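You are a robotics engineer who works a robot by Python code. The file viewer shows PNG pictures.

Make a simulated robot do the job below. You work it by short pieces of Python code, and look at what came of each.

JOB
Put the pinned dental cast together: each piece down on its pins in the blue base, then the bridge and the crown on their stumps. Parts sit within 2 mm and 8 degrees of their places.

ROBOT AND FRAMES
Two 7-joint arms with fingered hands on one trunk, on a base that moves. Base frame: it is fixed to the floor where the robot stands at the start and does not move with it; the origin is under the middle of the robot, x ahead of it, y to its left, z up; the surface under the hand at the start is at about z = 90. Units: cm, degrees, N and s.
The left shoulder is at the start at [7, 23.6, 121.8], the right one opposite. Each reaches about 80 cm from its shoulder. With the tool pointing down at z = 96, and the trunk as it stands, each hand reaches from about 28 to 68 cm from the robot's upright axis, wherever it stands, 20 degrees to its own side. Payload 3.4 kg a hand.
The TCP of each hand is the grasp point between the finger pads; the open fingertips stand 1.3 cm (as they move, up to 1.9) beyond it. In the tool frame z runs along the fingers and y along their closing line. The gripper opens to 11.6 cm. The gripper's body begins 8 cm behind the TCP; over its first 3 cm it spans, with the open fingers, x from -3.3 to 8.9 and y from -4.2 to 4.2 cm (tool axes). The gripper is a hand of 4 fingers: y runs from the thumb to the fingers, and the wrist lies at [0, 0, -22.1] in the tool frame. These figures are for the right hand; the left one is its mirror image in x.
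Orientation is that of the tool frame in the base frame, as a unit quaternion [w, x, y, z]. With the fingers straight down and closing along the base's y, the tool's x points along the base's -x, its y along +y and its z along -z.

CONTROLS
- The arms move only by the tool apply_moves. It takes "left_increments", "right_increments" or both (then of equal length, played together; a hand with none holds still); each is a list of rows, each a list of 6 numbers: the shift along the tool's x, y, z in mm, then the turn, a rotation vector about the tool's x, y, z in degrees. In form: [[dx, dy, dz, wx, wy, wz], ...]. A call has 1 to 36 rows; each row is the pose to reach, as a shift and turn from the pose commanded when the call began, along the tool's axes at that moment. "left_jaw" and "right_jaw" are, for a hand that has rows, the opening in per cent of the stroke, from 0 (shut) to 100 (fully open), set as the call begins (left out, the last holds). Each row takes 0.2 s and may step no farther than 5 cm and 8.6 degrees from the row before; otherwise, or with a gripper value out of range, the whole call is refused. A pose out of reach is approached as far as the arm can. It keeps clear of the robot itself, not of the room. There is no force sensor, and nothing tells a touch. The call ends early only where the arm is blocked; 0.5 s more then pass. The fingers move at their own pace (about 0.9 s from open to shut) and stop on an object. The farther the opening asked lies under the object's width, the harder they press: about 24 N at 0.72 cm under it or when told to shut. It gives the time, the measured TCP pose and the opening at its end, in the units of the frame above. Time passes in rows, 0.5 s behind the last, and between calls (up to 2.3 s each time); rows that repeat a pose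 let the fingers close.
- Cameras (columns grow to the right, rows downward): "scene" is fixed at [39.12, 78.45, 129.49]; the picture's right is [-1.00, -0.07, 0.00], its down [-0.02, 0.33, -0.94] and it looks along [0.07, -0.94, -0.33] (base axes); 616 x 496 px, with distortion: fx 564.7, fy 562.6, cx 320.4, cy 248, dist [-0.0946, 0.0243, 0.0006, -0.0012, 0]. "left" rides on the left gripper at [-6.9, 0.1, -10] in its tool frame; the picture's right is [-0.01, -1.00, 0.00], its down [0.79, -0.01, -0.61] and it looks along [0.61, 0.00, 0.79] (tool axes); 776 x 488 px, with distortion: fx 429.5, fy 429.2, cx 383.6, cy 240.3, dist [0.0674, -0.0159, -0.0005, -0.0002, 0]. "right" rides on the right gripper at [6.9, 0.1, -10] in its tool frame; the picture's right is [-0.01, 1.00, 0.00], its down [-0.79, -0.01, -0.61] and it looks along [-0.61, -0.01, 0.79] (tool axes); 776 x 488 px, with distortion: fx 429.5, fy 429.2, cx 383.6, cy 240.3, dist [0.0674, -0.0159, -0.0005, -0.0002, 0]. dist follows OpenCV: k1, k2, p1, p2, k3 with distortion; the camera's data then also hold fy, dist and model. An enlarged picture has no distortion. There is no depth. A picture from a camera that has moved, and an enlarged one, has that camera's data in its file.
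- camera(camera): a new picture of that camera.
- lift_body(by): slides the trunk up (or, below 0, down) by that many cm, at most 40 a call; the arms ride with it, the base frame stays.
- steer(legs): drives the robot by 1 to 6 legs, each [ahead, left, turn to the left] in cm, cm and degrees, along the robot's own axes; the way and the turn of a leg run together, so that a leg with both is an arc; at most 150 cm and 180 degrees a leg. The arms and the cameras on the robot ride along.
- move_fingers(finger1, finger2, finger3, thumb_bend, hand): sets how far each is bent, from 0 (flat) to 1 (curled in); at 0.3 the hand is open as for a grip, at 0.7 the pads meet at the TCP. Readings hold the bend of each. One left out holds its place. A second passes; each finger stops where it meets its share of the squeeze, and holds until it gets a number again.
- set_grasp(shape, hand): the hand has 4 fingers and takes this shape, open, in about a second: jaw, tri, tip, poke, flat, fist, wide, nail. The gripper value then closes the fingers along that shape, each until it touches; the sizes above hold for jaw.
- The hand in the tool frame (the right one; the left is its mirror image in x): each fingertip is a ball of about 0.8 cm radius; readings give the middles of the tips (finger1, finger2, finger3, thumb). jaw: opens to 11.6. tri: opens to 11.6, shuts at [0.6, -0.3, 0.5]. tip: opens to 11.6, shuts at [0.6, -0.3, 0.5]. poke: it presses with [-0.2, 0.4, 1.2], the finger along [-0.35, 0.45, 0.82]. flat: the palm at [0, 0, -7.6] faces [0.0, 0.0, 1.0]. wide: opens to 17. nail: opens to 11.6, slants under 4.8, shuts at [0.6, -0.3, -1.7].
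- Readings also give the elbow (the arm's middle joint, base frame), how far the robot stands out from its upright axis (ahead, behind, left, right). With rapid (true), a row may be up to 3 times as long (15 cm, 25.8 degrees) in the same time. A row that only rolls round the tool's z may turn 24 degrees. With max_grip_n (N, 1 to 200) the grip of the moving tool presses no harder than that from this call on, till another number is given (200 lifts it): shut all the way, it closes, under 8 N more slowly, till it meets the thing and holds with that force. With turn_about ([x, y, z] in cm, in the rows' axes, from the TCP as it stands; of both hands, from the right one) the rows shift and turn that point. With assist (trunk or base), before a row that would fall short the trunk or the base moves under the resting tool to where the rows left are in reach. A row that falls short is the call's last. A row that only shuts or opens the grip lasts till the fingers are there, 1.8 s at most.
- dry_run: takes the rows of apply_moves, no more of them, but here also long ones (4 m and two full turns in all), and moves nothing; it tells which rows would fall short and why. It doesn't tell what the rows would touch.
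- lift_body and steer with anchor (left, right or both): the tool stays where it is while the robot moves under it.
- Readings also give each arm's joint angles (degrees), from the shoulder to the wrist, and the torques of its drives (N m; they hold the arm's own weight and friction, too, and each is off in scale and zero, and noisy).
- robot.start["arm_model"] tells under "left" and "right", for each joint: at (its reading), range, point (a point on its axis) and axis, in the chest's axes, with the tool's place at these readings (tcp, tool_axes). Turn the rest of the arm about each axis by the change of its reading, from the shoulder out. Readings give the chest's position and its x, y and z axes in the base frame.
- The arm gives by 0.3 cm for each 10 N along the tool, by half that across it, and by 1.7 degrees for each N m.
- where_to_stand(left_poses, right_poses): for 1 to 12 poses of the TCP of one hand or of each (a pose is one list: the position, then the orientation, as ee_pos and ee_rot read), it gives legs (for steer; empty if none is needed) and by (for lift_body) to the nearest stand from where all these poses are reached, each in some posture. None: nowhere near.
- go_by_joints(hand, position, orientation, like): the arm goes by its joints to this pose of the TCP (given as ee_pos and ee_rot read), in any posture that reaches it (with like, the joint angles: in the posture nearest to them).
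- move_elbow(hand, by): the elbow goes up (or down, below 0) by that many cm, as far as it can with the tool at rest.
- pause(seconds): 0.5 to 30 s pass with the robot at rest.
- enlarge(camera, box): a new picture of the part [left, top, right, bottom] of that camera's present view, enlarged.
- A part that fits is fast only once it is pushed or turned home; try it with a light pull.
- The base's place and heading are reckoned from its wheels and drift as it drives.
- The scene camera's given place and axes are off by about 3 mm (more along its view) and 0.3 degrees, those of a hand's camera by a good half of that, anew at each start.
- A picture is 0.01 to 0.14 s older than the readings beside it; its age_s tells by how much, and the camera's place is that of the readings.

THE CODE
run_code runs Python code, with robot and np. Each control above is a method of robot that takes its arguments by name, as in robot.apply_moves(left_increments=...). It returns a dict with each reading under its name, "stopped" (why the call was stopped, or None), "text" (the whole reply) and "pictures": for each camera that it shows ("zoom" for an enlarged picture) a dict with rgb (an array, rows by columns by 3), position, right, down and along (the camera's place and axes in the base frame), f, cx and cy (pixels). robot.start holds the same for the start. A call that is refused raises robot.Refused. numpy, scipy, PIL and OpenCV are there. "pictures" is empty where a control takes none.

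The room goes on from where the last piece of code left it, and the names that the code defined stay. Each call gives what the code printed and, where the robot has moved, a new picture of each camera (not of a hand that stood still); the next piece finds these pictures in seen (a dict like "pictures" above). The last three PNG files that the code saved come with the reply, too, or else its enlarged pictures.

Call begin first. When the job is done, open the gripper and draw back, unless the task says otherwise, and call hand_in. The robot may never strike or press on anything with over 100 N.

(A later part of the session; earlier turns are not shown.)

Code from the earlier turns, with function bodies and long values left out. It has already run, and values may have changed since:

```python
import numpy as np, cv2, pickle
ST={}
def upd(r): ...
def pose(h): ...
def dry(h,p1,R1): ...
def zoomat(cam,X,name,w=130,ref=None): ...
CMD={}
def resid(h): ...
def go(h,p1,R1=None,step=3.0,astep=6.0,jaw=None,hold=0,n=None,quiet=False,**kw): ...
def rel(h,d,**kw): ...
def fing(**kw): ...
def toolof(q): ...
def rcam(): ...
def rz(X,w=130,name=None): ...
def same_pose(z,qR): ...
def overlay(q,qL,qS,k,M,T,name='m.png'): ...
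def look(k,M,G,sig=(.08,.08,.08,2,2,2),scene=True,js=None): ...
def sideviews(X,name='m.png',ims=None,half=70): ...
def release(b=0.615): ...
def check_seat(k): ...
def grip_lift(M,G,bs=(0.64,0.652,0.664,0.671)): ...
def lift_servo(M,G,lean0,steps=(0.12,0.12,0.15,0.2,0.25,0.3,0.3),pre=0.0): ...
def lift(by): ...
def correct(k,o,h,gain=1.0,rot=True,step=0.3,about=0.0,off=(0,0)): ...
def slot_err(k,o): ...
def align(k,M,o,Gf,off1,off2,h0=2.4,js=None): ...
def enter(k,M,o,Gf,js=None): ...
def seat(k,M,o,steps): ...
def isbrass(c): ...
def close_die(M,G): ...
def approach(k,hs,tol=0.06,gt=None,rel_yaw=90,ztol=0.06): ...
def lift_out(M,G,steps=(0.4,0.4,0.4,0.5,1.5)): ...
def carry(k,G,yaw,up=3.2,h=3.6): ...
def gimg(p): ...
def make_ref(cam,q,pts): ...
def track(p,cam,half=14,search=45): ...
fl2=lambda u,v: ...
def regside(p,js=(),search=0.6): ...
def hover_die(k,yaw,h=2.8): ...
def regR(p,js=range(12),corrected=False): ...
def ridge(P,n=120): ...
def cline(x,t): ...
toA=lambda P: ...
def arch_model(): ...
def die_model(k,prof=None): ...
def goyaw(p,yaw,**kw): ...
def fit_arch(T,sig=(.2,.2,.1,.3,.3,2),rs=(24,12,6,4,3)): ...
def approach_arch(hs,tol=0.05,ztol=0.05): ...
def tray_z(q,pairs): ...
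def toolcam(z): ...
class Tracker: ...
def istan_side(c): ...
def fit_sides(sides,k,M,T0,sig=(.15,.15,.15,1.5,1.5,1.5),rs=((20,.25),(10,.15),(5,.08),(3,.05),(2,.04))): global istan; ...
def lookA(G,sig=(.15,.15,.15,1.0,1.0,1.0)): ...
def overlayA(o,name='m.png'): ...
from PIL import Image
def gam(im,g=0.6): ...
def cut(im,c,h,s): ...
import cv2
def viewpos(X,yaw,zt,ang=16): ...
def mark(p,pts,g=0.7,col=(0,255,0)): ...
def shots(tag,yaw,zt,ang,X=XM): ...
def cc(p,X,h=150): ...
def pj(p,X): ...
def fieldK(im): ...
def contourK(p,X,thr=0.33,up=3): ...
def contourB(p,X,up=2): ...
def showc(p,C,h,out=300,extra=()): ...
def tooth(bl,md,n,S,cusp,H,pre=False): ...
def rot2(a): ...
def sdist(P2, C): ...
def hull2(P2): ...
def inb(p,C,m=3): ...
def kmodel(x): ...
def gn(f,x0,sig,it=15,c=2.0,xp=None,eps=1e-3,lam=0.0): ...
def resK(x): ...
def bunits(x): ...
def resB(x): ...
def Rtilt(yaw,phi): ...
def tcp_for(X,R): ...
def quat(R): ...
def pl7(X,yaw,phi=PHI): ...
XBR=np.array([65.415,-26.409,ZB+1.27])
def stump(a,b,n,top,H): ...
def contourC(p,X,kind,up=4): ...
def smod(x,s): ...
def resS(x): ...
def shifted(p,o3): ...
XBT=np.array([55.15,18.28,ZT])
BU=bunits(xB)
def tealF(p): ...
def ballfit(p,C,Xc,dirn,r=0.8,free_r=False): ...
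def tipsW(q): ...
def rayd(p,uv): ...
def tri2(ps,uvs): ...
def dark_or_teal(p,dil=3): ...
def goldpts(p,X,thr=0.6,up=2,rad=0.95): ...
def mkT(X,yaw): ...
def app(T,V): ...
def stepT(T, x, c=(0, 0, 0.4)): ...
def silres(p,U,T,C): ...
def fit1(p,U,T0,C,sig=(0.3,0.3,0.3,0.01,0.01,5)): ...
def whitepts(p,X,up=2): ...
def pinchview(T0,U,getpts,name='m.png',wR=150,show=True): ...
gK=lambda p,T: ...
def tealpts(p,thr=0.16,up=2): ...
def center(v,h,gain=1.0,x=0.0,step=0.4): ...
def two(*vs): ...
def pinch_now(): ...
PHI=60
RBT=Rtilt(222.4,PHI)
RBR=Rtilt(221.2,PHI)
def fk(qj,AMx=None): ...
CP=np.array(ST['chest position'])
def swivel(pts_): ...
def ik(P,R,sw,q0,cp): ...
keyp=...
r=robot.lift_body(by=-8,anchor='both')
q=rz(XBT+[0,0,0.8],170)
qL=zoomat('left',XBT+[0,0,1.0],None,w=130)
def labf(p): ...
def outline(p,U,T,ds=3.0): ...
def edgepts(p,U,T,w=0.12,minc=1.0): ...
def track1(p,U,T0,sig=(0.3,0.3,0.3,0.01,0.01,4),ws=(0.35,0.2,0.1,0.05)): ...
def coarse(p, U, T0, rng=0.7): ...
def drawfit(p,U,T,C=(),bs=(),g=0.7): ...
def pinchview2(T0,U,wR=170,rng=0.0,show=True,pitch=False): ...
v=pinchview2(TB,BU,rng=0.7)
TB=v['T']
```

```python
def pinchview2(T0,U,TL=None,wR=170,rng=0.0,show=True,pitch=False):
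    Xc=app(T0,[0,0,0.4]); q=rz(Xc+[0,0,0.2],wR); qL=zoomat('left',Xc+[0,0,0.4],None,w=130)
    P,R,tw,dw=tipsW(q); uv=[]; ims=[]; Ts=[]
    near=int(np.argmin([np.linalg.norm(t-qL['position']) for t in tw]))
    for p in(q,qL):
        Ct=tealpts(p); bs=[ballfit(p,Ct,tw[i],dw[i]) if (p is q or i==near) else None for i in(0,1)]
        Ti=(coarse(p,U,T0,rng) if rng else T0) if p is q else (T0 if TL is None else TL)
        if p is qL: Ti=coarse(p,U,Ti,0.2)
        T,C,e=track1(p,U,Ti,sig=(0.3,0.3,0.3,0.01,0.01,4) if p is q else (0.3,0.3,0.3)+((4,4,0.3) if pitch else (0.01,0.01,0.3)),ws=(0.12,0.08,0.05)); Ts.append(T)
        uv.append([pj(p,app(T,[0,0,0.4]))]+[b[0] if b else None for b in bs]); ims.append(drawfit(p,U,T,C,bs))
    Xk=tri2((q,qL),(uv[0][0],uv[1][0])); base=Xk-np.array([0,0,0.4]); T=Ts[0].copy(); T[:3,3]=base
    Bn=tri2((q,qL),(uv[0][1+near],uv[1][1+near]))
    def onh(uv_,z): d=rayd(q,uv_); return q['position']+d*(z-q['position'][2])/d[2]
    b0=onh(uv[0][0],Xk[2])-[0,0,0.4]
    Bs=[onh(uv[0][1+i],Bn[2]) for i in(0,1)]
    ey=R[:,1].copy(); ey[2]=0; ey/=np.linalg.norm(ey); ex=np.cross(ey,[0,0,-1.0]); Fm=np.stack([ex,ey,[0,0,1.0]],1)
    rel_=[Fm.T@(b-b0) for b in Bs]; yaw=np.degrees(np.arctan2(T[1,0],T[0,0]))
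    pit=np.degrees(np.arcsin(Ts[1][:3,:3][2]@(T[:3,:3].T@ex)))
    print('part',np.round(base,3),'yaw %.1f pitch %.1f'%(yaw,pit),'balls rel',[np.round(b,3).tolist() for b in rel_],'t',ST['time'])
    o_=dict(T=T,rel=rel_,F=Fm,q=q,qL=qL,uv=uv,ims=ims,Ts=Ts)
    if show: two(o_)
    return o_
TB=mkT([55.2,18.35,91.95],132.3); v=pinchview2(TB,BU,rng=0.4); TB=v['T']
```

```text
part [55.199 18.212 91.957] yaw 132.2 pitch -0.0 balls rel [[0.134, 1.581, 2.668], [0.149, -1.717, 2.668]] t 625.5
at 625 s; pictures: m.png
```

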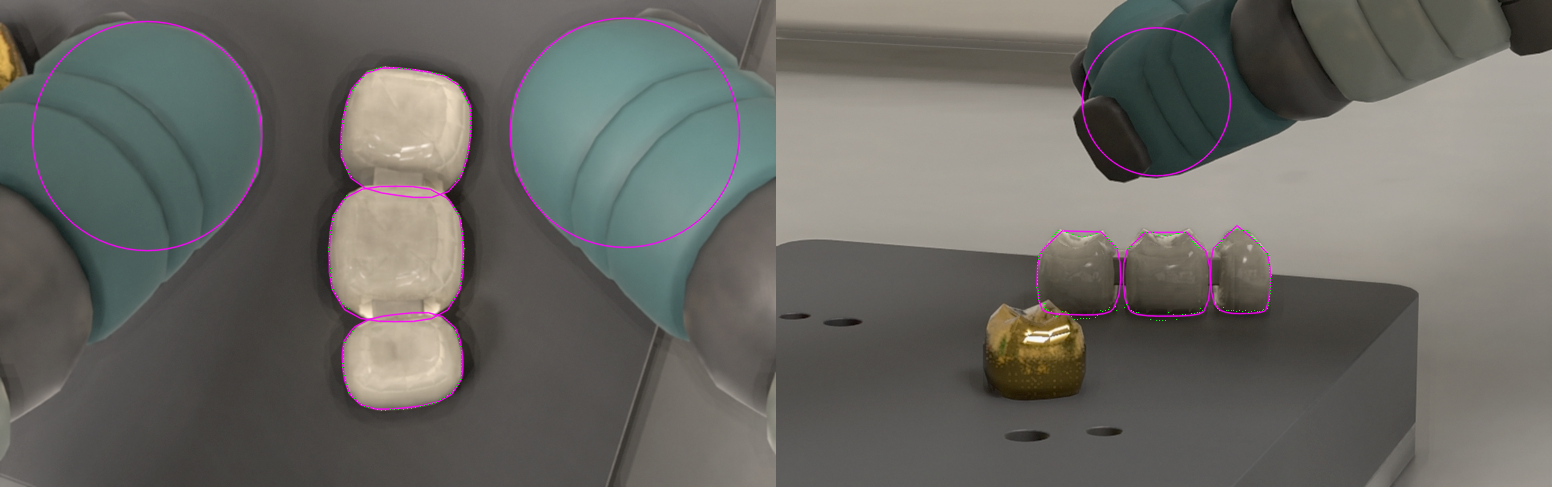

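```python
center(v,1.25,x=0.07); v=pinchview2(TB,BU,TL=v['Ts'][1],rng=0.25,show=False); TB=v['T']; va=v
center(v,0.9,x=0.07,gain=0.8,step=0.15); v=pinchview2(TB,BU,TL=v['Ts'][1],rng=0.25,show=False); TB=v['T']; two(va,v)
```

```text
part [55.149 18.24  91.978] yaw 132.1 pitch -0.0 balls rel [[0.075, 1.619, 1.252], [0.085, -1.668, 1.252]] t 626.6
part [55.323 18.192 91.956] yaw 132.2 pitch -0.0 balls rel [[0.03, 1.678, 0.897], [0.037, -1.656, 0.897]] t 627.6
at 628 s; pictures: scene, right, m.png
```

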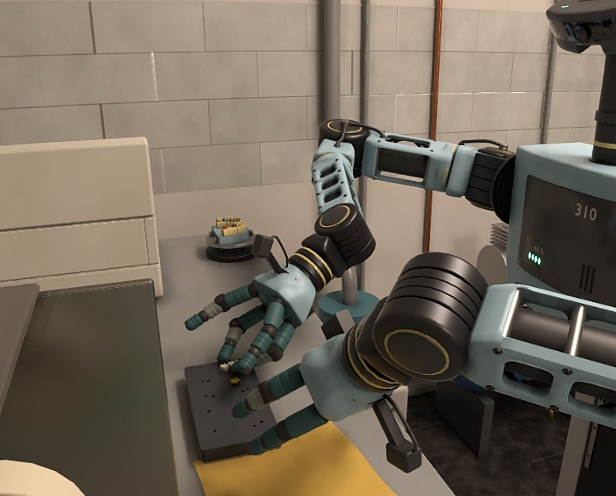

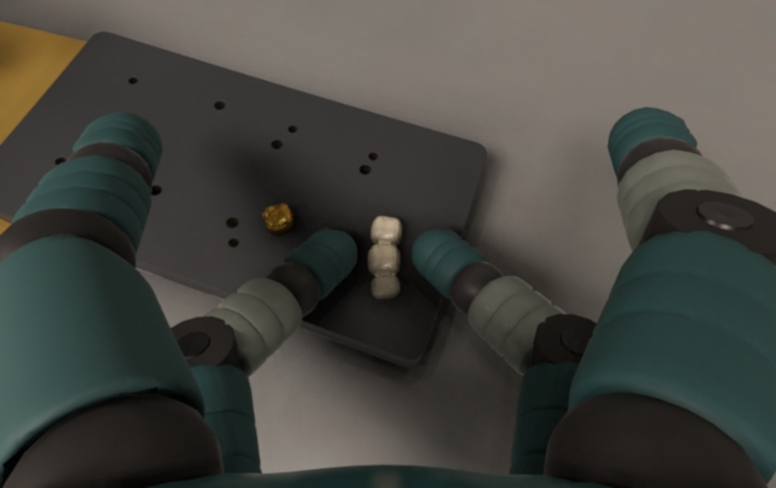

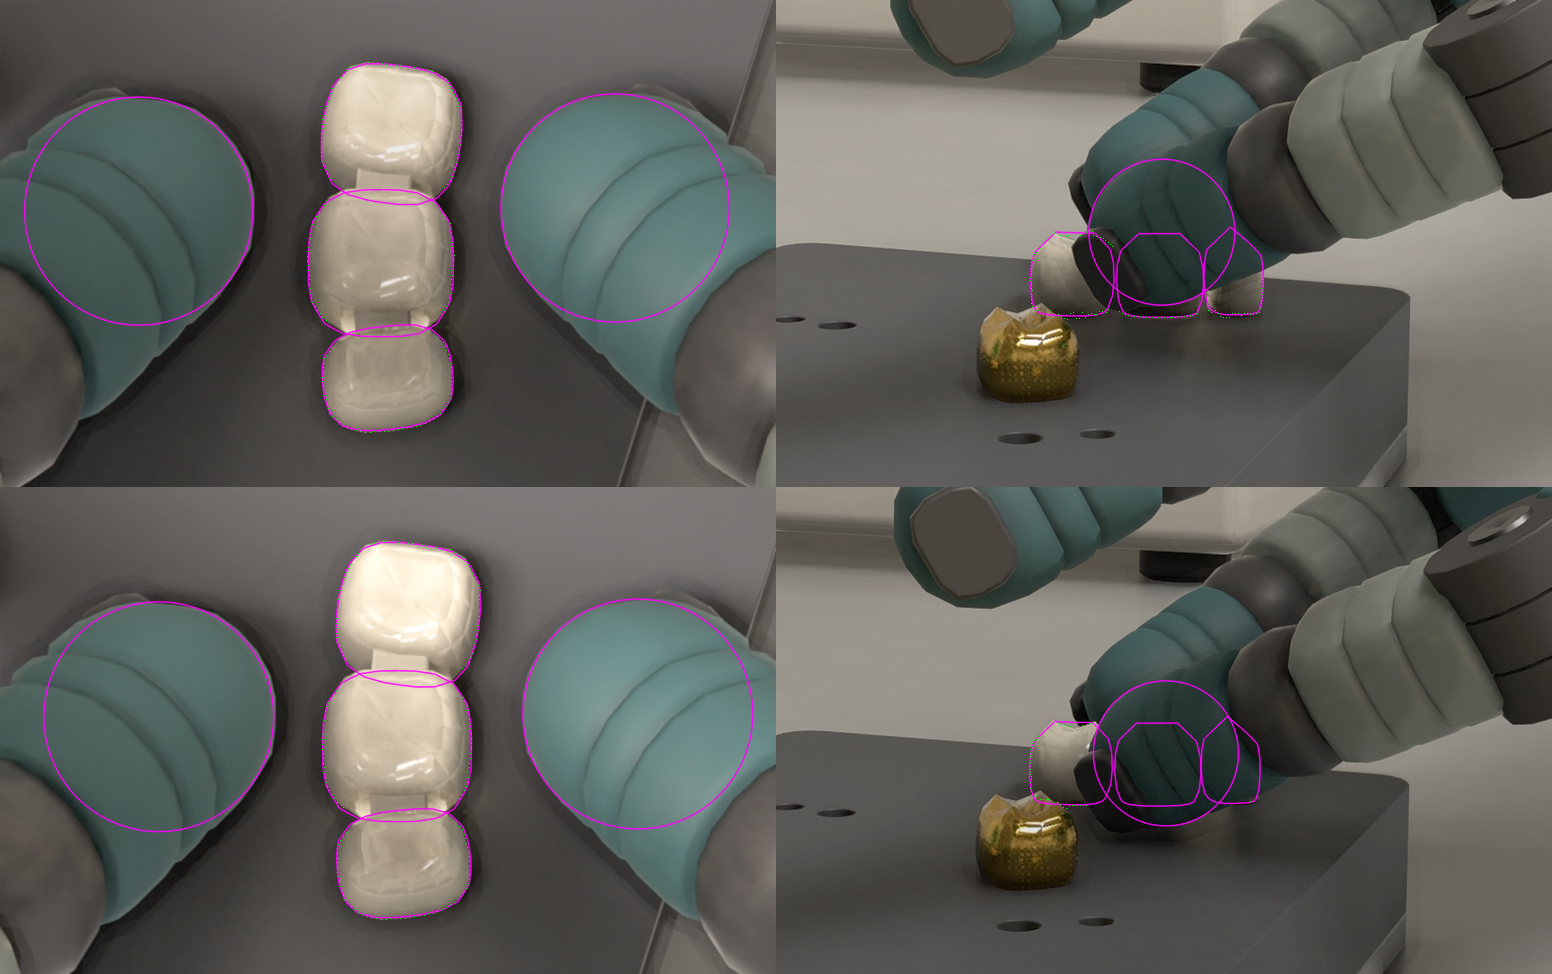

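```python
fing(finger2=0.658,finger3=0.658)
v=pinchview2(TB,BU,TL=v['Ts'][1],rng=0.25,show=False); TB=v['T']; va=v
center(v,0.77,x=0.07,gain=0.6,step=0.08); v=pinchview2(TB,BU,TL=v['Ts'][1],rng=0.25,show=False); TB=v['T']; two(va,v)
```

```text
tips [[1.91, 6.58, 0.5], [-1.91, 1.67, 0.45], [-1.92, -1.39, 0.52], [1.93, -6.59, 0.56]] bend [0.29, 0.64, 0.66, 0.3] w 11.72
part [55.499 18.211 91.706] yaw 132.2 pitch -0.0 balls rel [[-0.144, 1.5, 1.148], [-0.116, -1.465, 1.148]] t 629.0
part [55.317 18.481 91.607] yaw 130.5 pitch -0.0 balls rel [[-0.162, 1.246, 1.341], [-0.106, -1.475, 1.341]] t 630.2
at 630 s; pictures: scene, m.png
```

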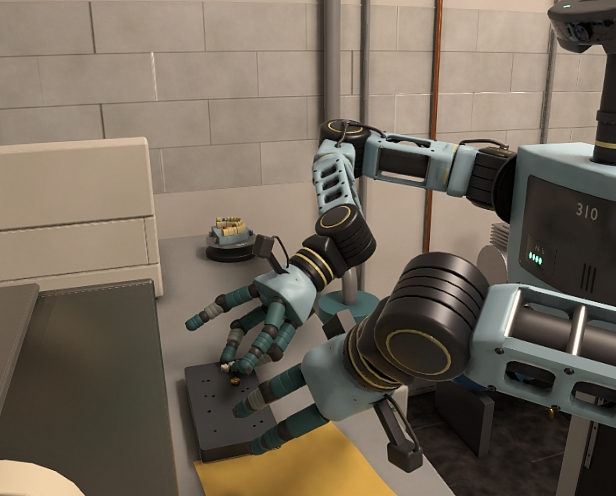

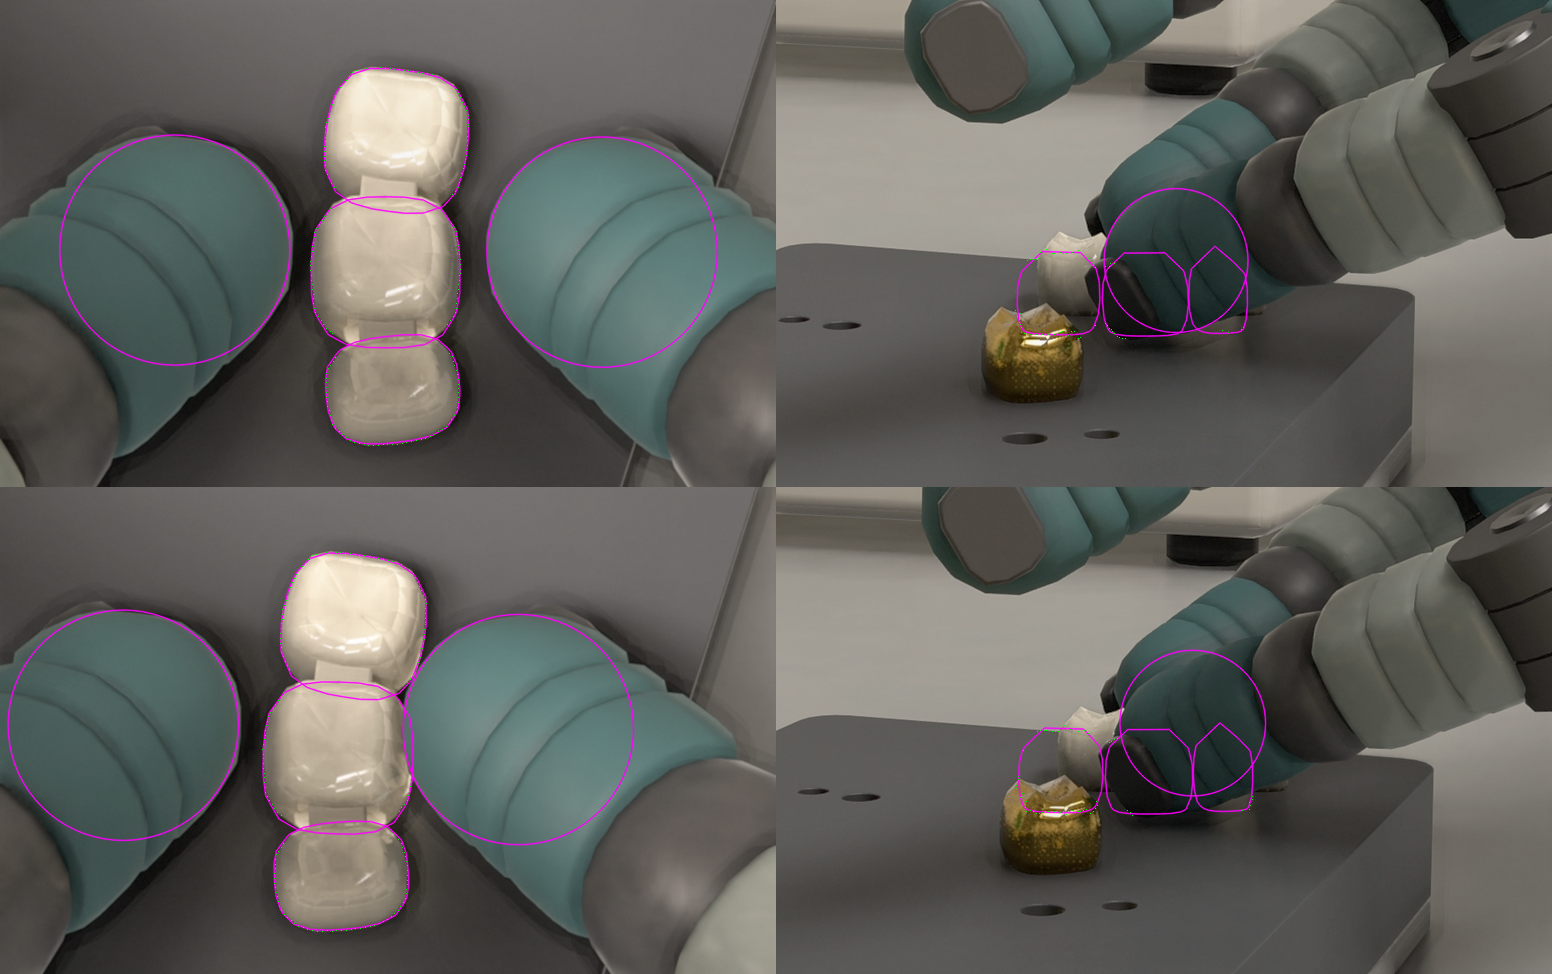

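```python
rel('right',[0,0,0.8],step=0.2,quiet=True)
fing(finger2=0.64,finger3=0.64)
def topview(T0,U,wR=170,rng=0.3,dz=0.0,sig=(0.3,0.3,0.4,0.01,0.01,4),pr=True,q=None):
    q=q or rz(app(T0,[0,0,0.6]),wR); P,R,tw,dw=tipsW(q); Ct=tealpts(q); bs=[ballfit(q,Ct,tw[i],dw[i]) for i in(0,1)]
    T,C,e=track1(q,U,coarse(q,U,T0,rng) if rng else T0,sig=sig,ws=(0.12,0.08,0.05))
    Bs=[]
    for i in(0,1):
        d=rayd(q,bs[i][0]); ex_=R[:,0]; Bs.append(q['position']+d*((tw[i]-q['position'])@ex_)/(d@ex_))
    ey=R[:,1].copy(); ey[2]=0; ey/=np.linalg.norm(ey); ex=np.cross(ey,[0,0,-1.0]); Fm=np.stack([ex,ey,[0,0,1.0]],1)
    d=rayd(q,pj(q,T[:3,3])); base=T[:3,3]+d*(-dz)/d[2]
    rel_=[Fm.T@(b-base) for b in Bs]; yaw=np.degrees(np.arctan2(T[1,0],T[0,0]))
    if pr: print('top: part',np.round(T[:3,3],3),'yaw %.1f'%yaw,'balls rel',[np.round(b,3).tolist() for b in rel_],'e %.2f'%e,'t',ST['time'])
    return dict(T=T,rel=rel_,F=Fm,q=q,im=drawfit(q,U,T,C,bs),Bs=Bs)
TB=mkT([55.2,18.25,91.95],131); v=pinchview2(TB,BU,rng=0.3); TB=v['T']
w=topview(TB,BU,q=v['q'])
```

```text
tips [[1.91, 6.58, 0.5], [-1.92, 1.69, 0.58], [-1.89, -1.68, 0.43], [1.93, -6.59, 0.56]] bend [0.29, 0.64, 0.64, 0.3] w 11.72
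part [55.051 18.388 91.903] yaw 130.5 pitch -0.0 balls rel [[0.11, 1.938, 1.168], [0.138, -1.475, 1.168]] t 632.3
top: part [55.026 18.362 92.011] yaw 130.5 balls rel [[0.113, 1.924, 1.153], [0.153, -1.469, 1.119]] e 0.58 t 632.3
at 632 s; pictures: scene, right, m.png
```

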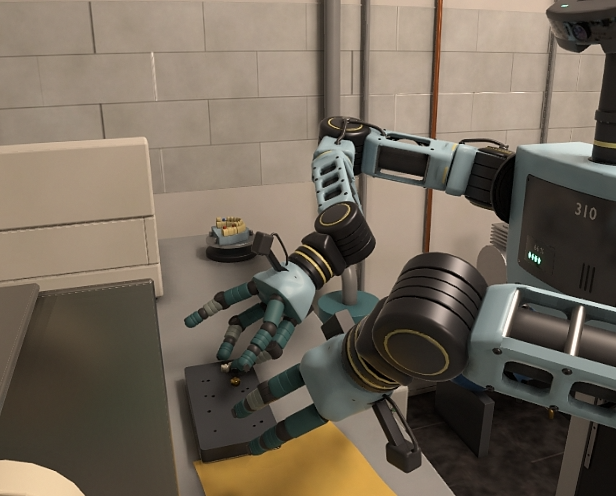

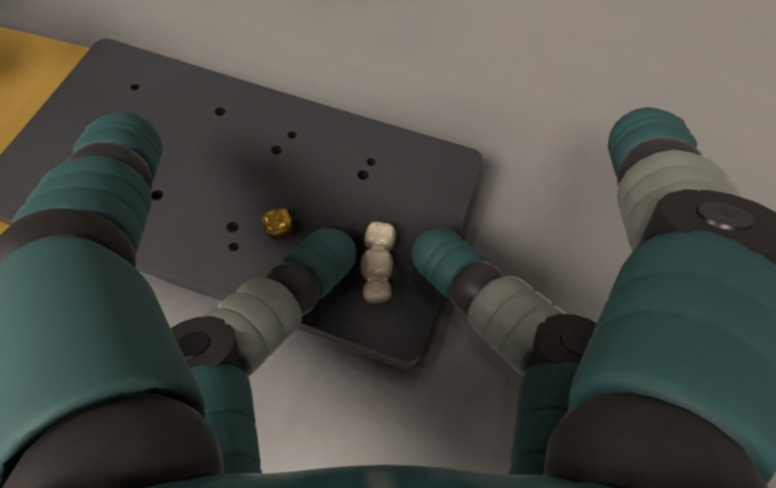

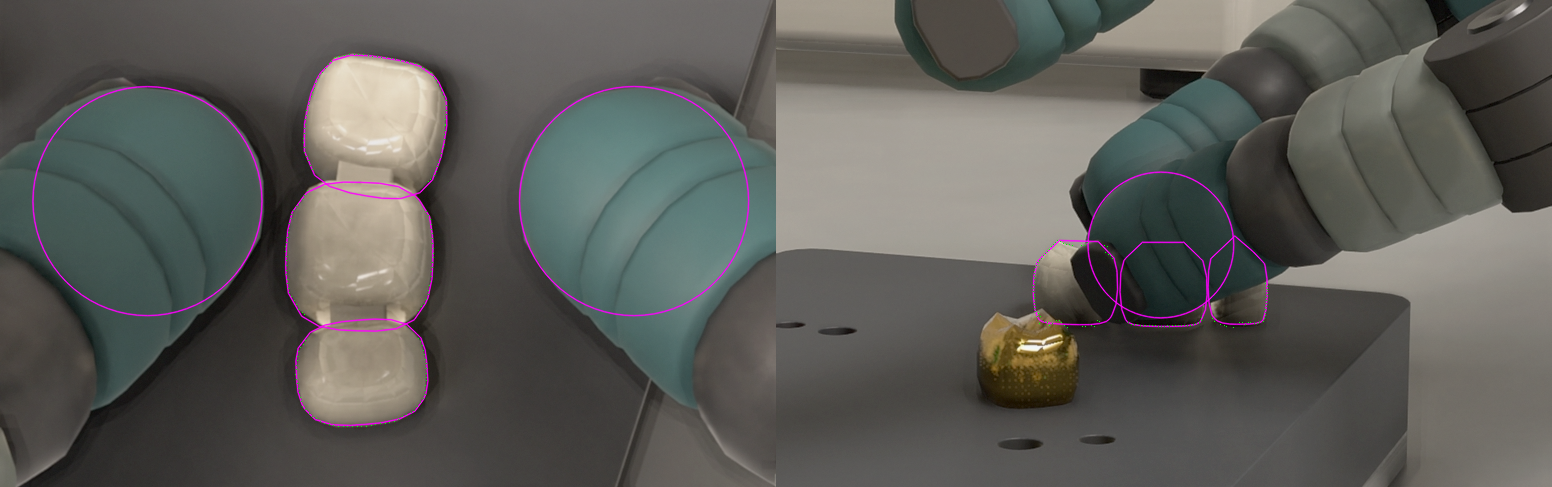

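```python
RBT=Rtilt(220.5,PHI)
go('right',tcp_for(pinch_now()+w['F']@np.array([-0.03,-0.22,0]),RBT),RBT,step=0.15,quiet=True)
w=topview(TB,BU,dz=0.03); TB=w['T']
center(w,1.1,x=0.12,gain=0.8,step=0.15)
fing(finger2=0.656,finger3=0.656)
w=topview(TB,BU,dz=0.03); TB=w['T']; wa=w
center(w,0.84,x=0.08,gain=0.7,step=0.1)
w=topview(TB,BU,dz=0.03); TB=w['T']
def sideL(X): return gam(zoomat('left',X,None,w=130)['rgb'][::-1,::-1],0.7)
Image.fromarray(np.hstack([w['im'],sideL(XBT+[0,0,0.8])])).save('m.png')
```

```text
top: part [55.193 18.357 92.08 ] yaw 130.4 balls rel [[0.228, 1.747, 1.01], [0.257, -1.713, 0.976]] e 0.58 t 633.1
tips [[1.91, 6.58, 0.5], [-1.89, 1.67, 0.48], [-1.89, -1.54, 0.45], [1.93, -6.59, 0.56]] bend [0.29, 0.65, 0.65, 0.3] w 11.72
top: part [55.032 18.391 91.956] yaw 130.6 balls rel [[0.05, 1.554, 1.348], [0.08, -1.581, 1.315]] e 0.59 t 634.4
top: part [55.029 18.317 91.893] yaw 130.6 balls rel [[-0.077, 1.559, 1.006], [-0.044, -1.566, 0.971]] e 0.61 t 635.9
at 636 s; pictures: scene, m.png
```

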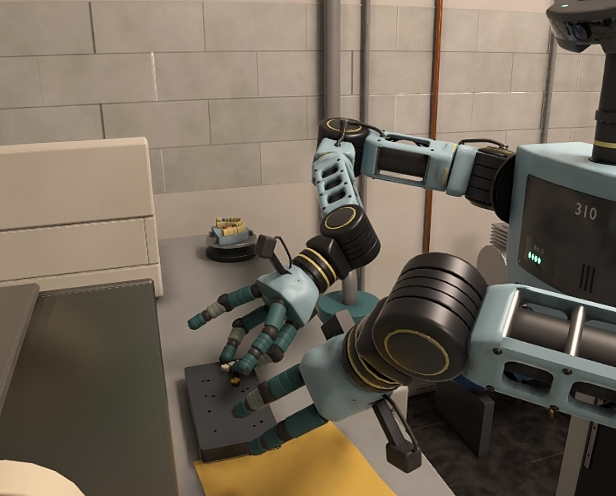

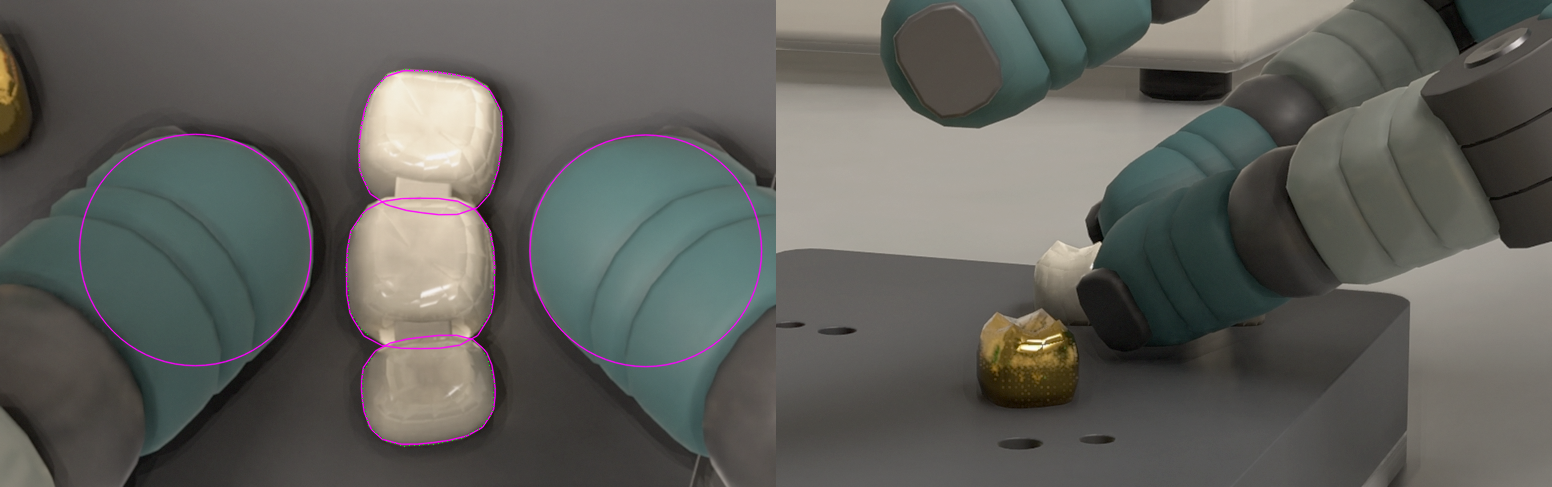

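```python
t_=toolof(w['q']); print(t_, w['q']['ST']['right_ee_pos'])
def tipsW(q):
    P,R=toolof(q); T=np.array(q['ST']['right_fingertips'])
    tips=[np.array([-1.9,T[1][1],0.5]),np.array([-1.9,T[2][1],0.5])]
    dirs=[np.array([0,-0.62,0.78]),np.array([0,0.62,0.78])]
    return P,R,[P+R@t for t in tips],[R@d for d in dirs]
for q_ in (v['q'],wa['q'],w['q']): topview(TB,BU,q=q_,rng=0.4)
for i in range(3): topview(TB,BU,rng=0.3)
```

```text
(array([55.383, 18.671, 94.67 ]), array([[ 0.376,  0.653,  0.657],
       [ 0.328, -0.757,  0.564],
       [ 0.866,  0.004, -0.499]])) [55.42, 18.49, 94.78]
top: part [55.026 18.362 92.011] yaw 130.5 balls rel [[0.102, 1.923, 1.185], [0.134, -1.468, 1.154]] e 0.58 t 635.9
top: part [55.032 18.391 91.956] yaw 130.6 balls rel [[0.026, 1.545, 1.399], [0.06, -1.573, 1.365]] e 0.59 t 635.9
top: part [55.03  18.317 91.892] yaw 130.6 balls rel [[-0.032, 1.561, 0.897], [0.005, -1.567, 0.864]] e 0.61 t 635.9
top: part [55.03  18.316 91.892] yaw 130.6 balls rel [[-0.033, 1.56, 0.897], [0.005, -1.569, 0.864]] e 0.59 t 635.9
top: part [55.029 18.316 91.893] yaw 130.6 balls rel [[-0.032, 1.561, 0.897], [0.006, -1.568, 0.864]] e 0.60 t 635.9
top: part [55.029 18.316 91.893] yaw 130.6 balls rel [[-0.032, 1.56, 0.897], [0.006, -1.568, 0.863]] e 0.56 t 635.9
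at 636 s; pictures: 1434_zoom.png, 1435_zoom.png, 1436_zoom.png
```

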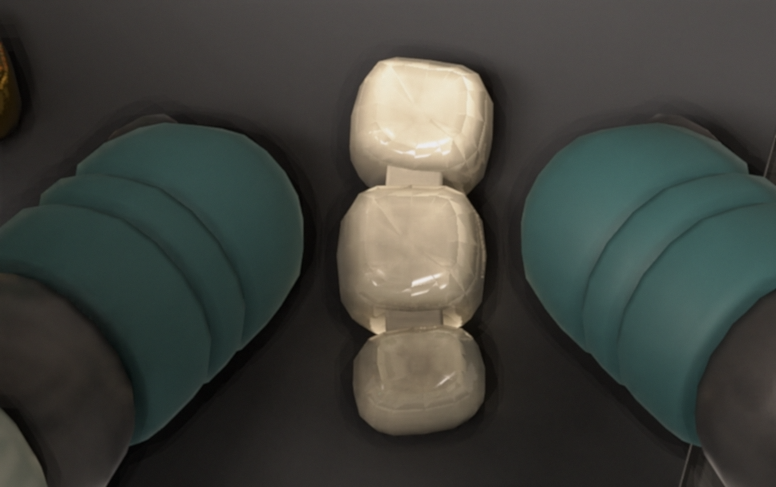

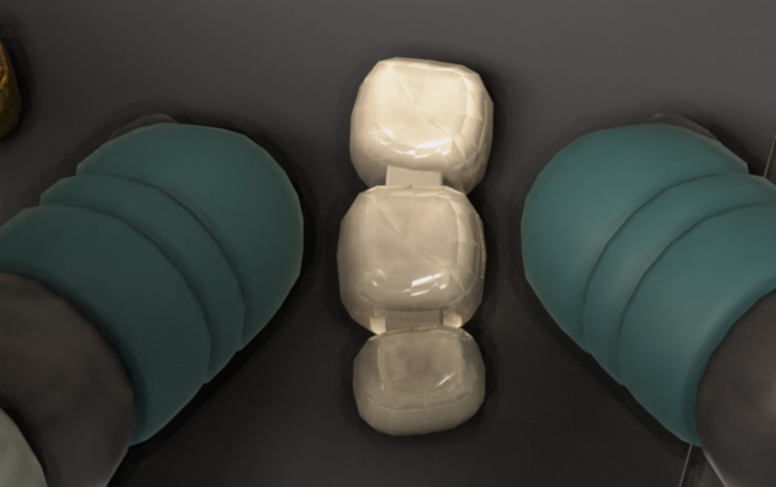

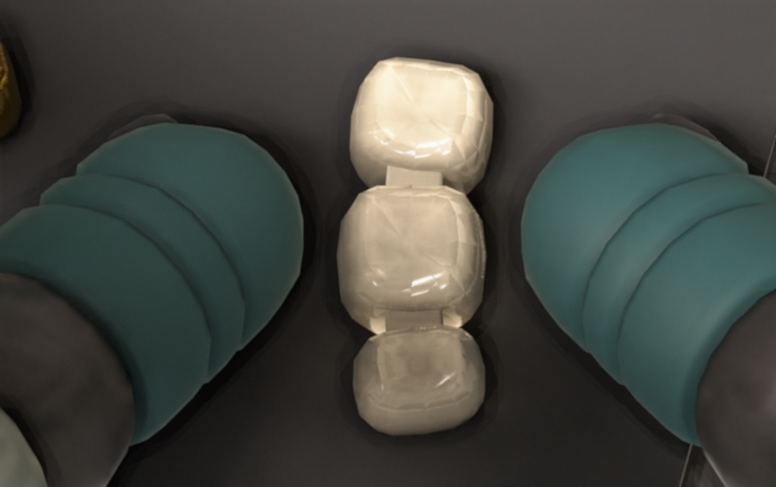

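```python
w=topview(TB,BU); TB=w['T']
center(w,0.84,x=0.11,gain=0.9,step=0.08)
fing(finger2=0.668,finger3=0.668)
w=topview(TB,BU); TB=w['T']
Image.fromarray(np.hstack([w['im'],sideL(XBT+[0,0,0.8])])).save('m.png')
```

```text
top: part [55.03  18.316 91.892] yaw 130.6 balls rel [[-0.032, 1.561, 0.897], [0.005, -1.568, 0.865]] e 0.59 t 635.9
tips [[1.91, 6.58, 0.5], [-1.8, 1.29, 0.45], [-1.93, -1.51, 0.4], [1.93, -6.59, 0.56]] bend [0.29, 0.66, 0.65, 0.3] w 11.72
top: part [55.149 18.343 92.013] yaw 130.6 balls rel [[0.217, 1.32, 0.838], [0.17, -1.525, 0.852]] e 0.63 t 638.3
at 638 s; pictures: scene, m.png
```

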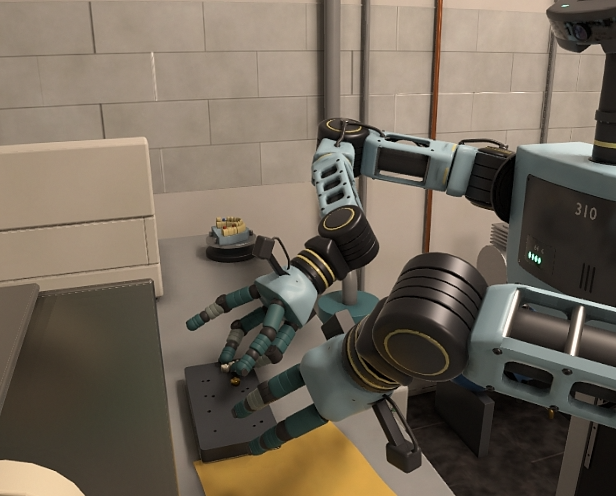

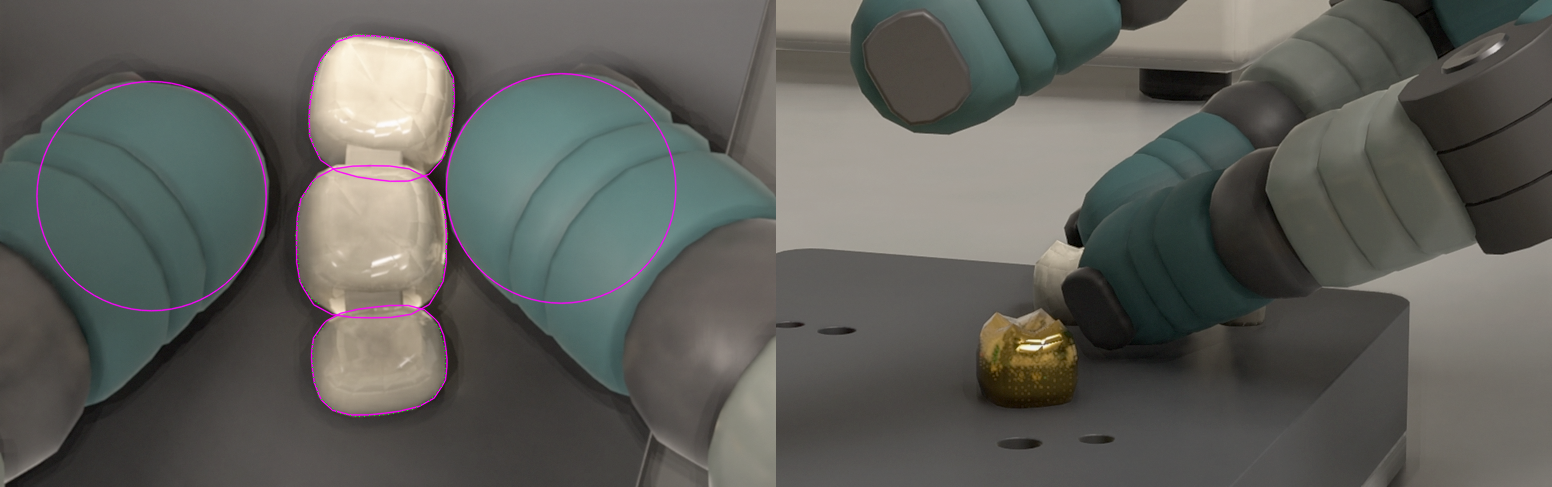

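```python
rel('right',w['F']@np.array([-0.09,0,0.0]),step=0.08,quiet=True)
w=topview(TB,BU); TB=w['T']
fing(finger3=0.67)
w=topview(TB,BU); TB=w['T']
Image.fromarray(np.hstack([w['im'],sideL(XBT+[0,0,0.8])])).save('m.png')
```

```text
top: part [55.169 18.338 92.003] yaw 130.6 balls rel [[0.234, 1.344, 0.836], [0.197, -1.489, 0.846]] e 0.64 t 638.8
tips [[1.91, 6.58, 0.5], [-1.85, 1.39, 0.54], [-1.87, -1.48, 0.44], [1.93, -6.59, 0.56]] bend [0.29, 0.66, 0.65, 0.3] w 11.72
top: part [55.084 18.307 91.942] yaw 131.2 balls rel [[0.086, 1.326, 0.847], [0.049, -1.538, 0.855]] e 0.59 t 640.2
at 640 s; pictures: scene, m.png
```

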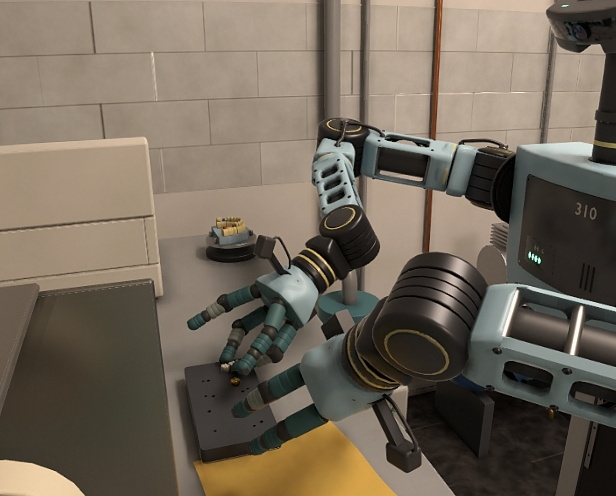

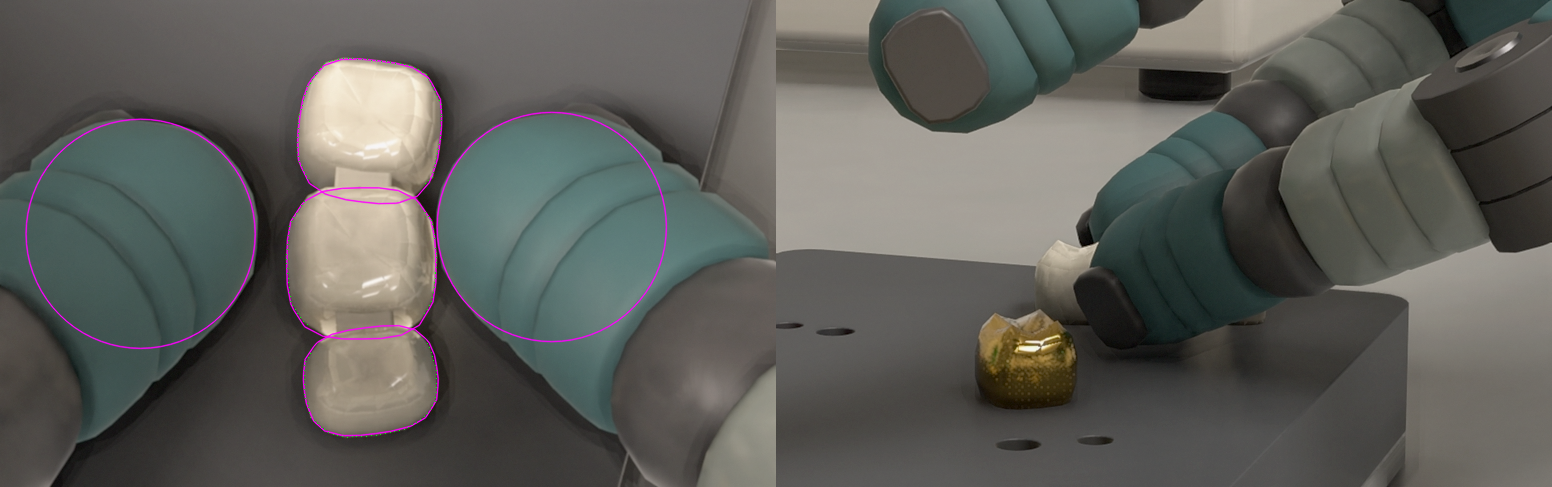

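```python
rel('right',[0,0,0.07],step=0.08,quiet=True)
w=topview(TB,BU); TB=w['T']; wa=w
fing(finger2=0.684,finger3=0.684)
w=topview(TB,BU); TB=w['T']
Image.fromarray(np.vstack([np.hstack([wa['im'],w['im']]),np.hstack([sideL(XBT+[0,0,0.8])]*2)])[:974]).save('m.png')
```

```text
top: part [55.042 18.208 91.924] yaw 132.6 balls rel [[0.195, 1.222, 0.865], [0.175, -1.233, 0.866]] e 0.71 t 641.0
tips [[1.91, 6.58, 0.5], [-1.88, 1.1, 0.49], [-1.88, -1.11, 0.47], [1.93, -6.59, 0.56]] bend [0.29, 0.68, 0.68, 0.3] w 11.72
top: part [54.949 18.359 91.925] yaw 131.9 balls rel [[0.22, 1.111, 0.862], [0.219, -1.119, 0.854]] e 0.76 t 642.4
at 642 s; pictures: scene, m.png
```

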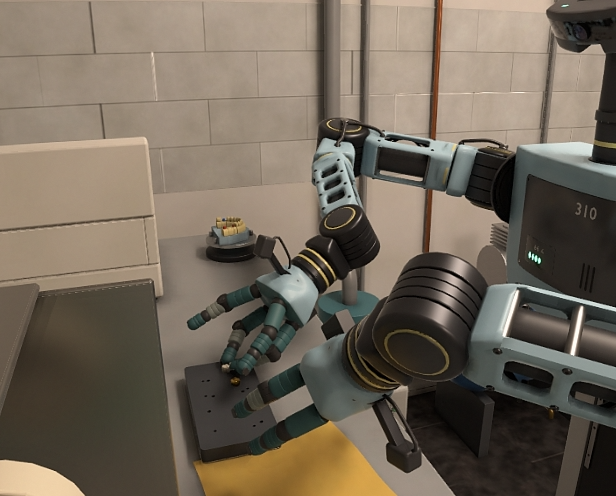

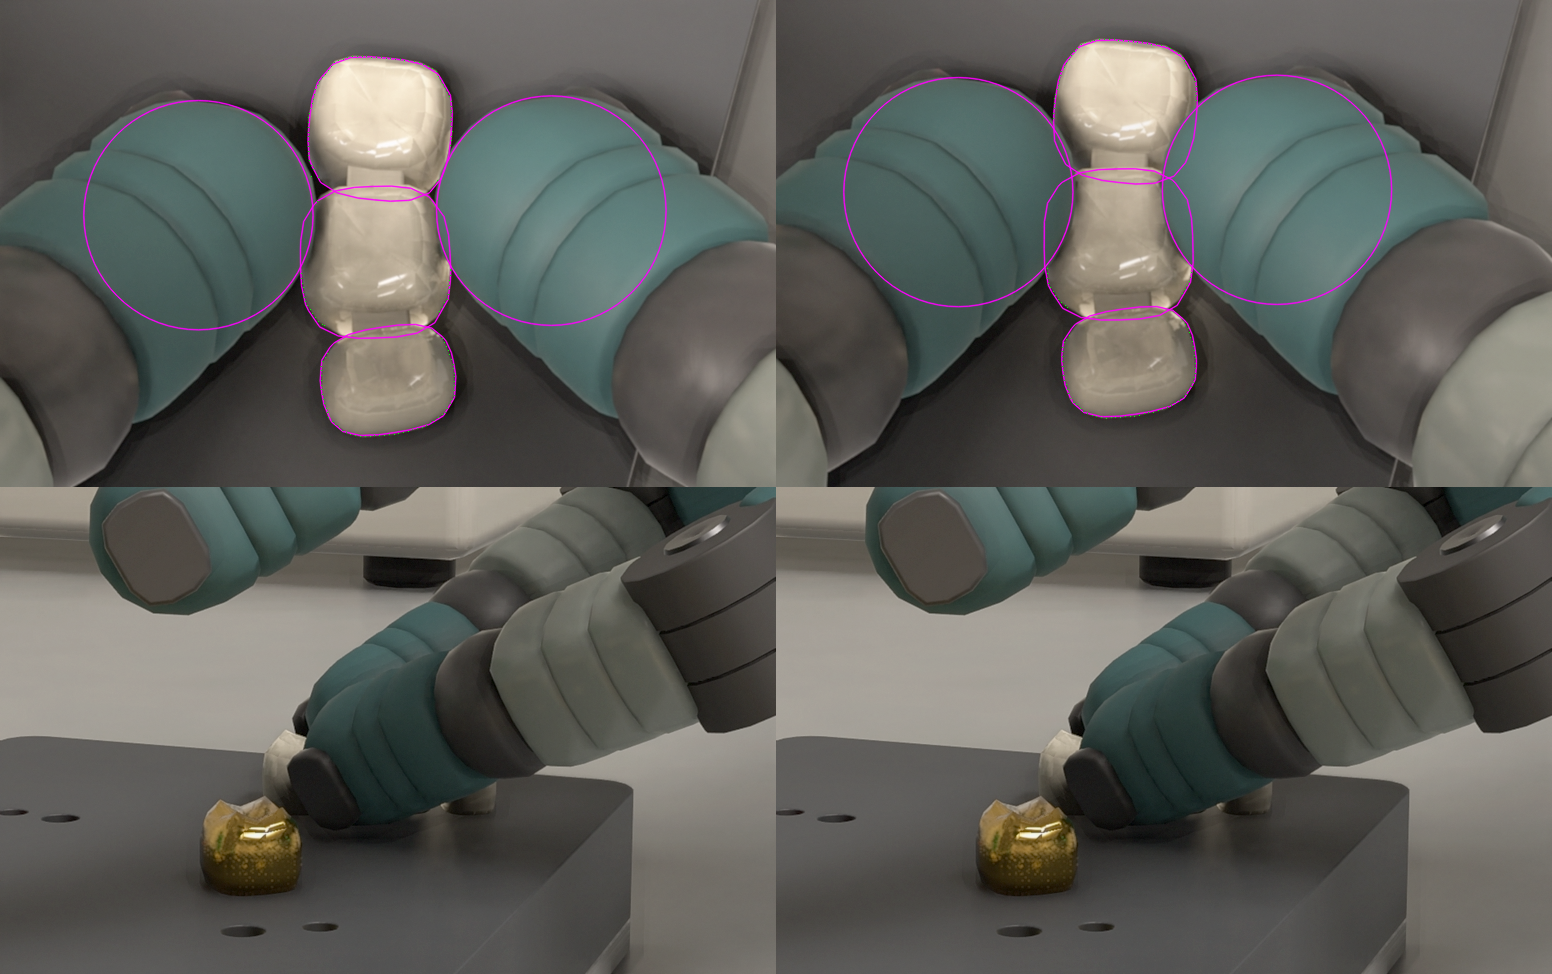

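```python
s0=sideL(XBT+[0,0,0.8])
lift(0.3)
w=topview(TB,BU); wa=w; s1=sideL(XBT+[0,0,0.8])
Image.fromarray(np.vstack([np.hstack([s0,s1]),np.hstack([w['im'],w['im']*0])])).save('m.png')
```

```text
top: part [54.932 18.309 91.995] yaw 131.7 balls rel [[0.28, 1.023, 1.209], [0.29, -1.179, 1.196]] e 0.76 t 643.3
at 643 s; pictures: scene, right, m.png
```

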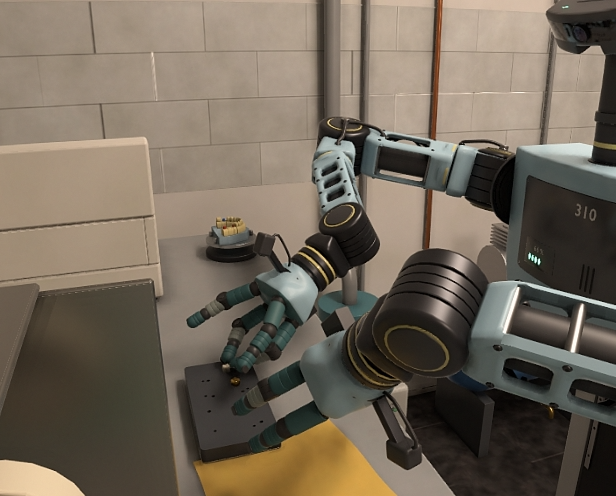

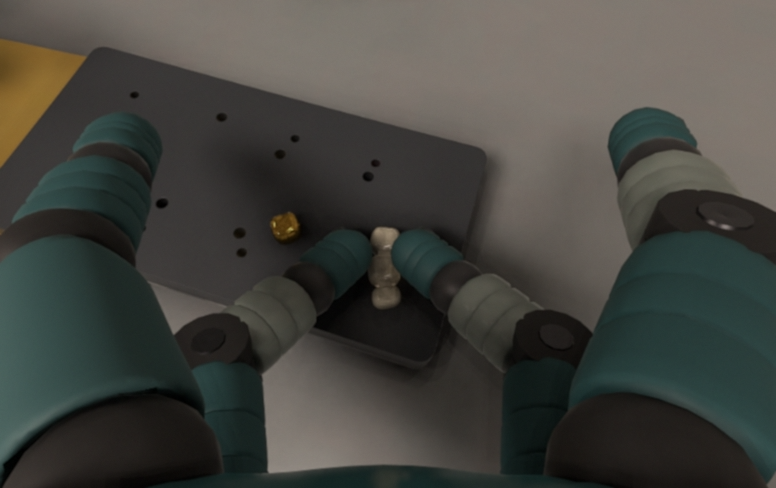

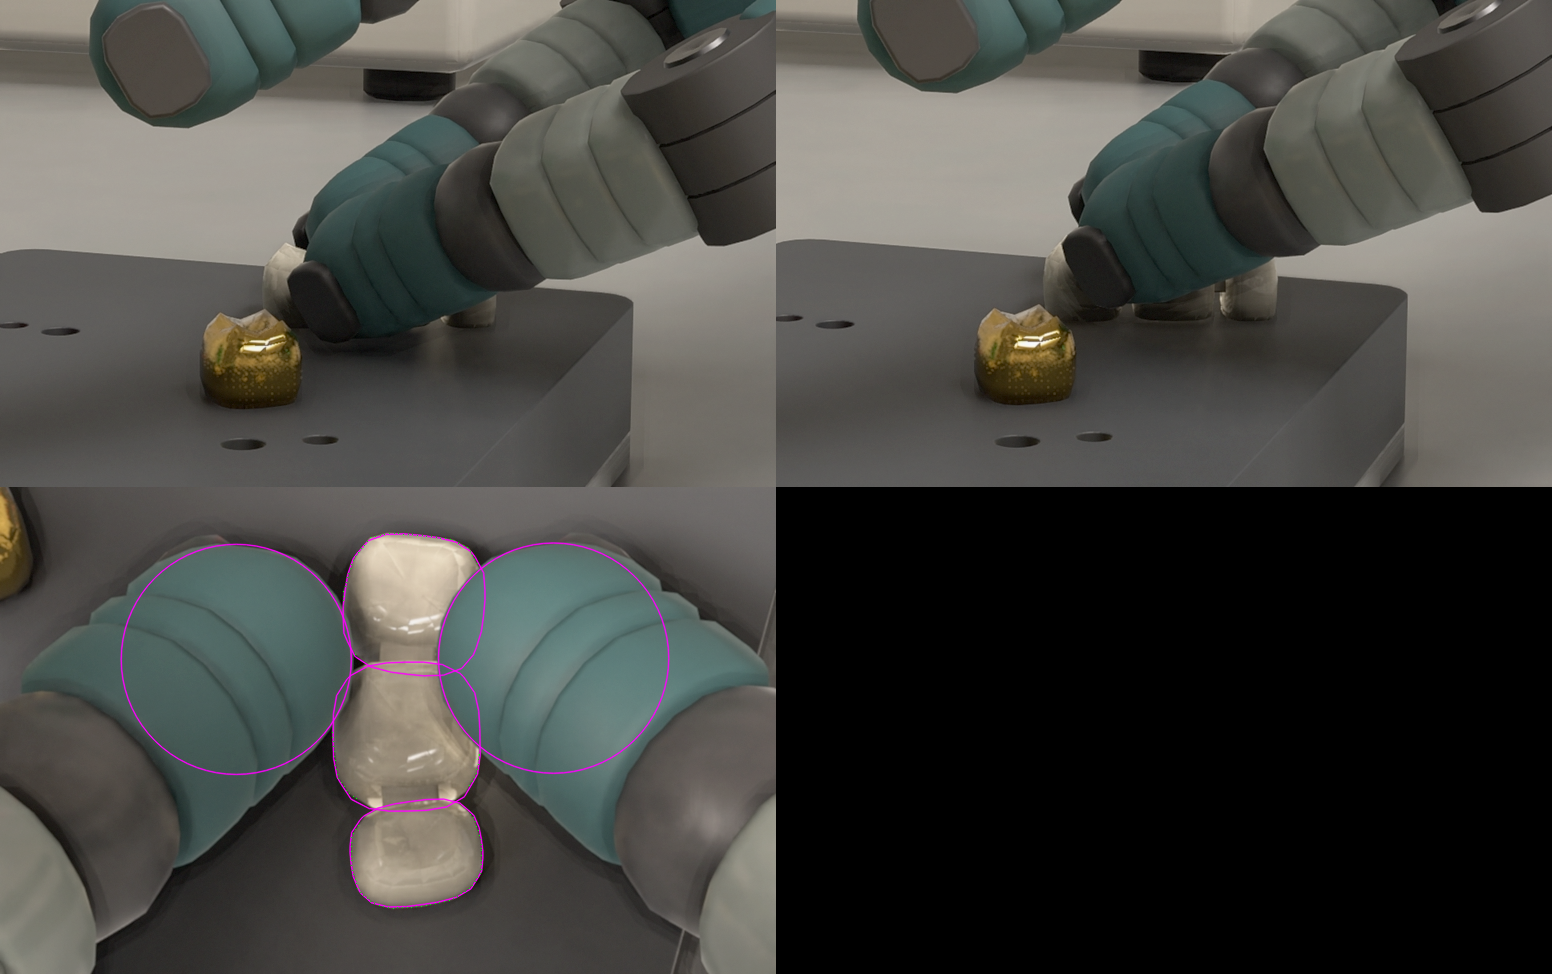

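```python
fing(finger2=0.65,finger3=0.65)
lift(-0.2)
TB=mkT([55.0,18.3,91.95],131.7)
w=topview(TB,BU); TB=w['T']
center(w,0.92,x=0.0,gain=0.8,step=0.1)
robot.pause(seconds=0.5)
w=topview(TB,BU); TB=w['T']
Image.fromarray(np.hstack([w['im'],sideL(XBT+[0,0,0.8])])).save('m.png')
```

```text
tips [[1.91, 6.58, 0.5], [-1.87, 1.5, 0.54], [-1.87, -1.56, 0.48], [1.93, -6.59, 0.56]] bend [0.29, 0.65, 0.65, 0.3] w 11.72
top: part [54.926 18.276 92.009] yaw 131.8 balls rel [[0.278, 1.569, 1.073], [0.283, -1.56, 1.061]] e 0.59 t 644.9
top: part [54.996 18.373 91.977] yaw 131.8 balls rel [[0.092, 1.599, 0.852], [0.096, -1.482, 0.846]] e 0.63 t 645.9
at 646 s; pictures: scene, right, m.png
```

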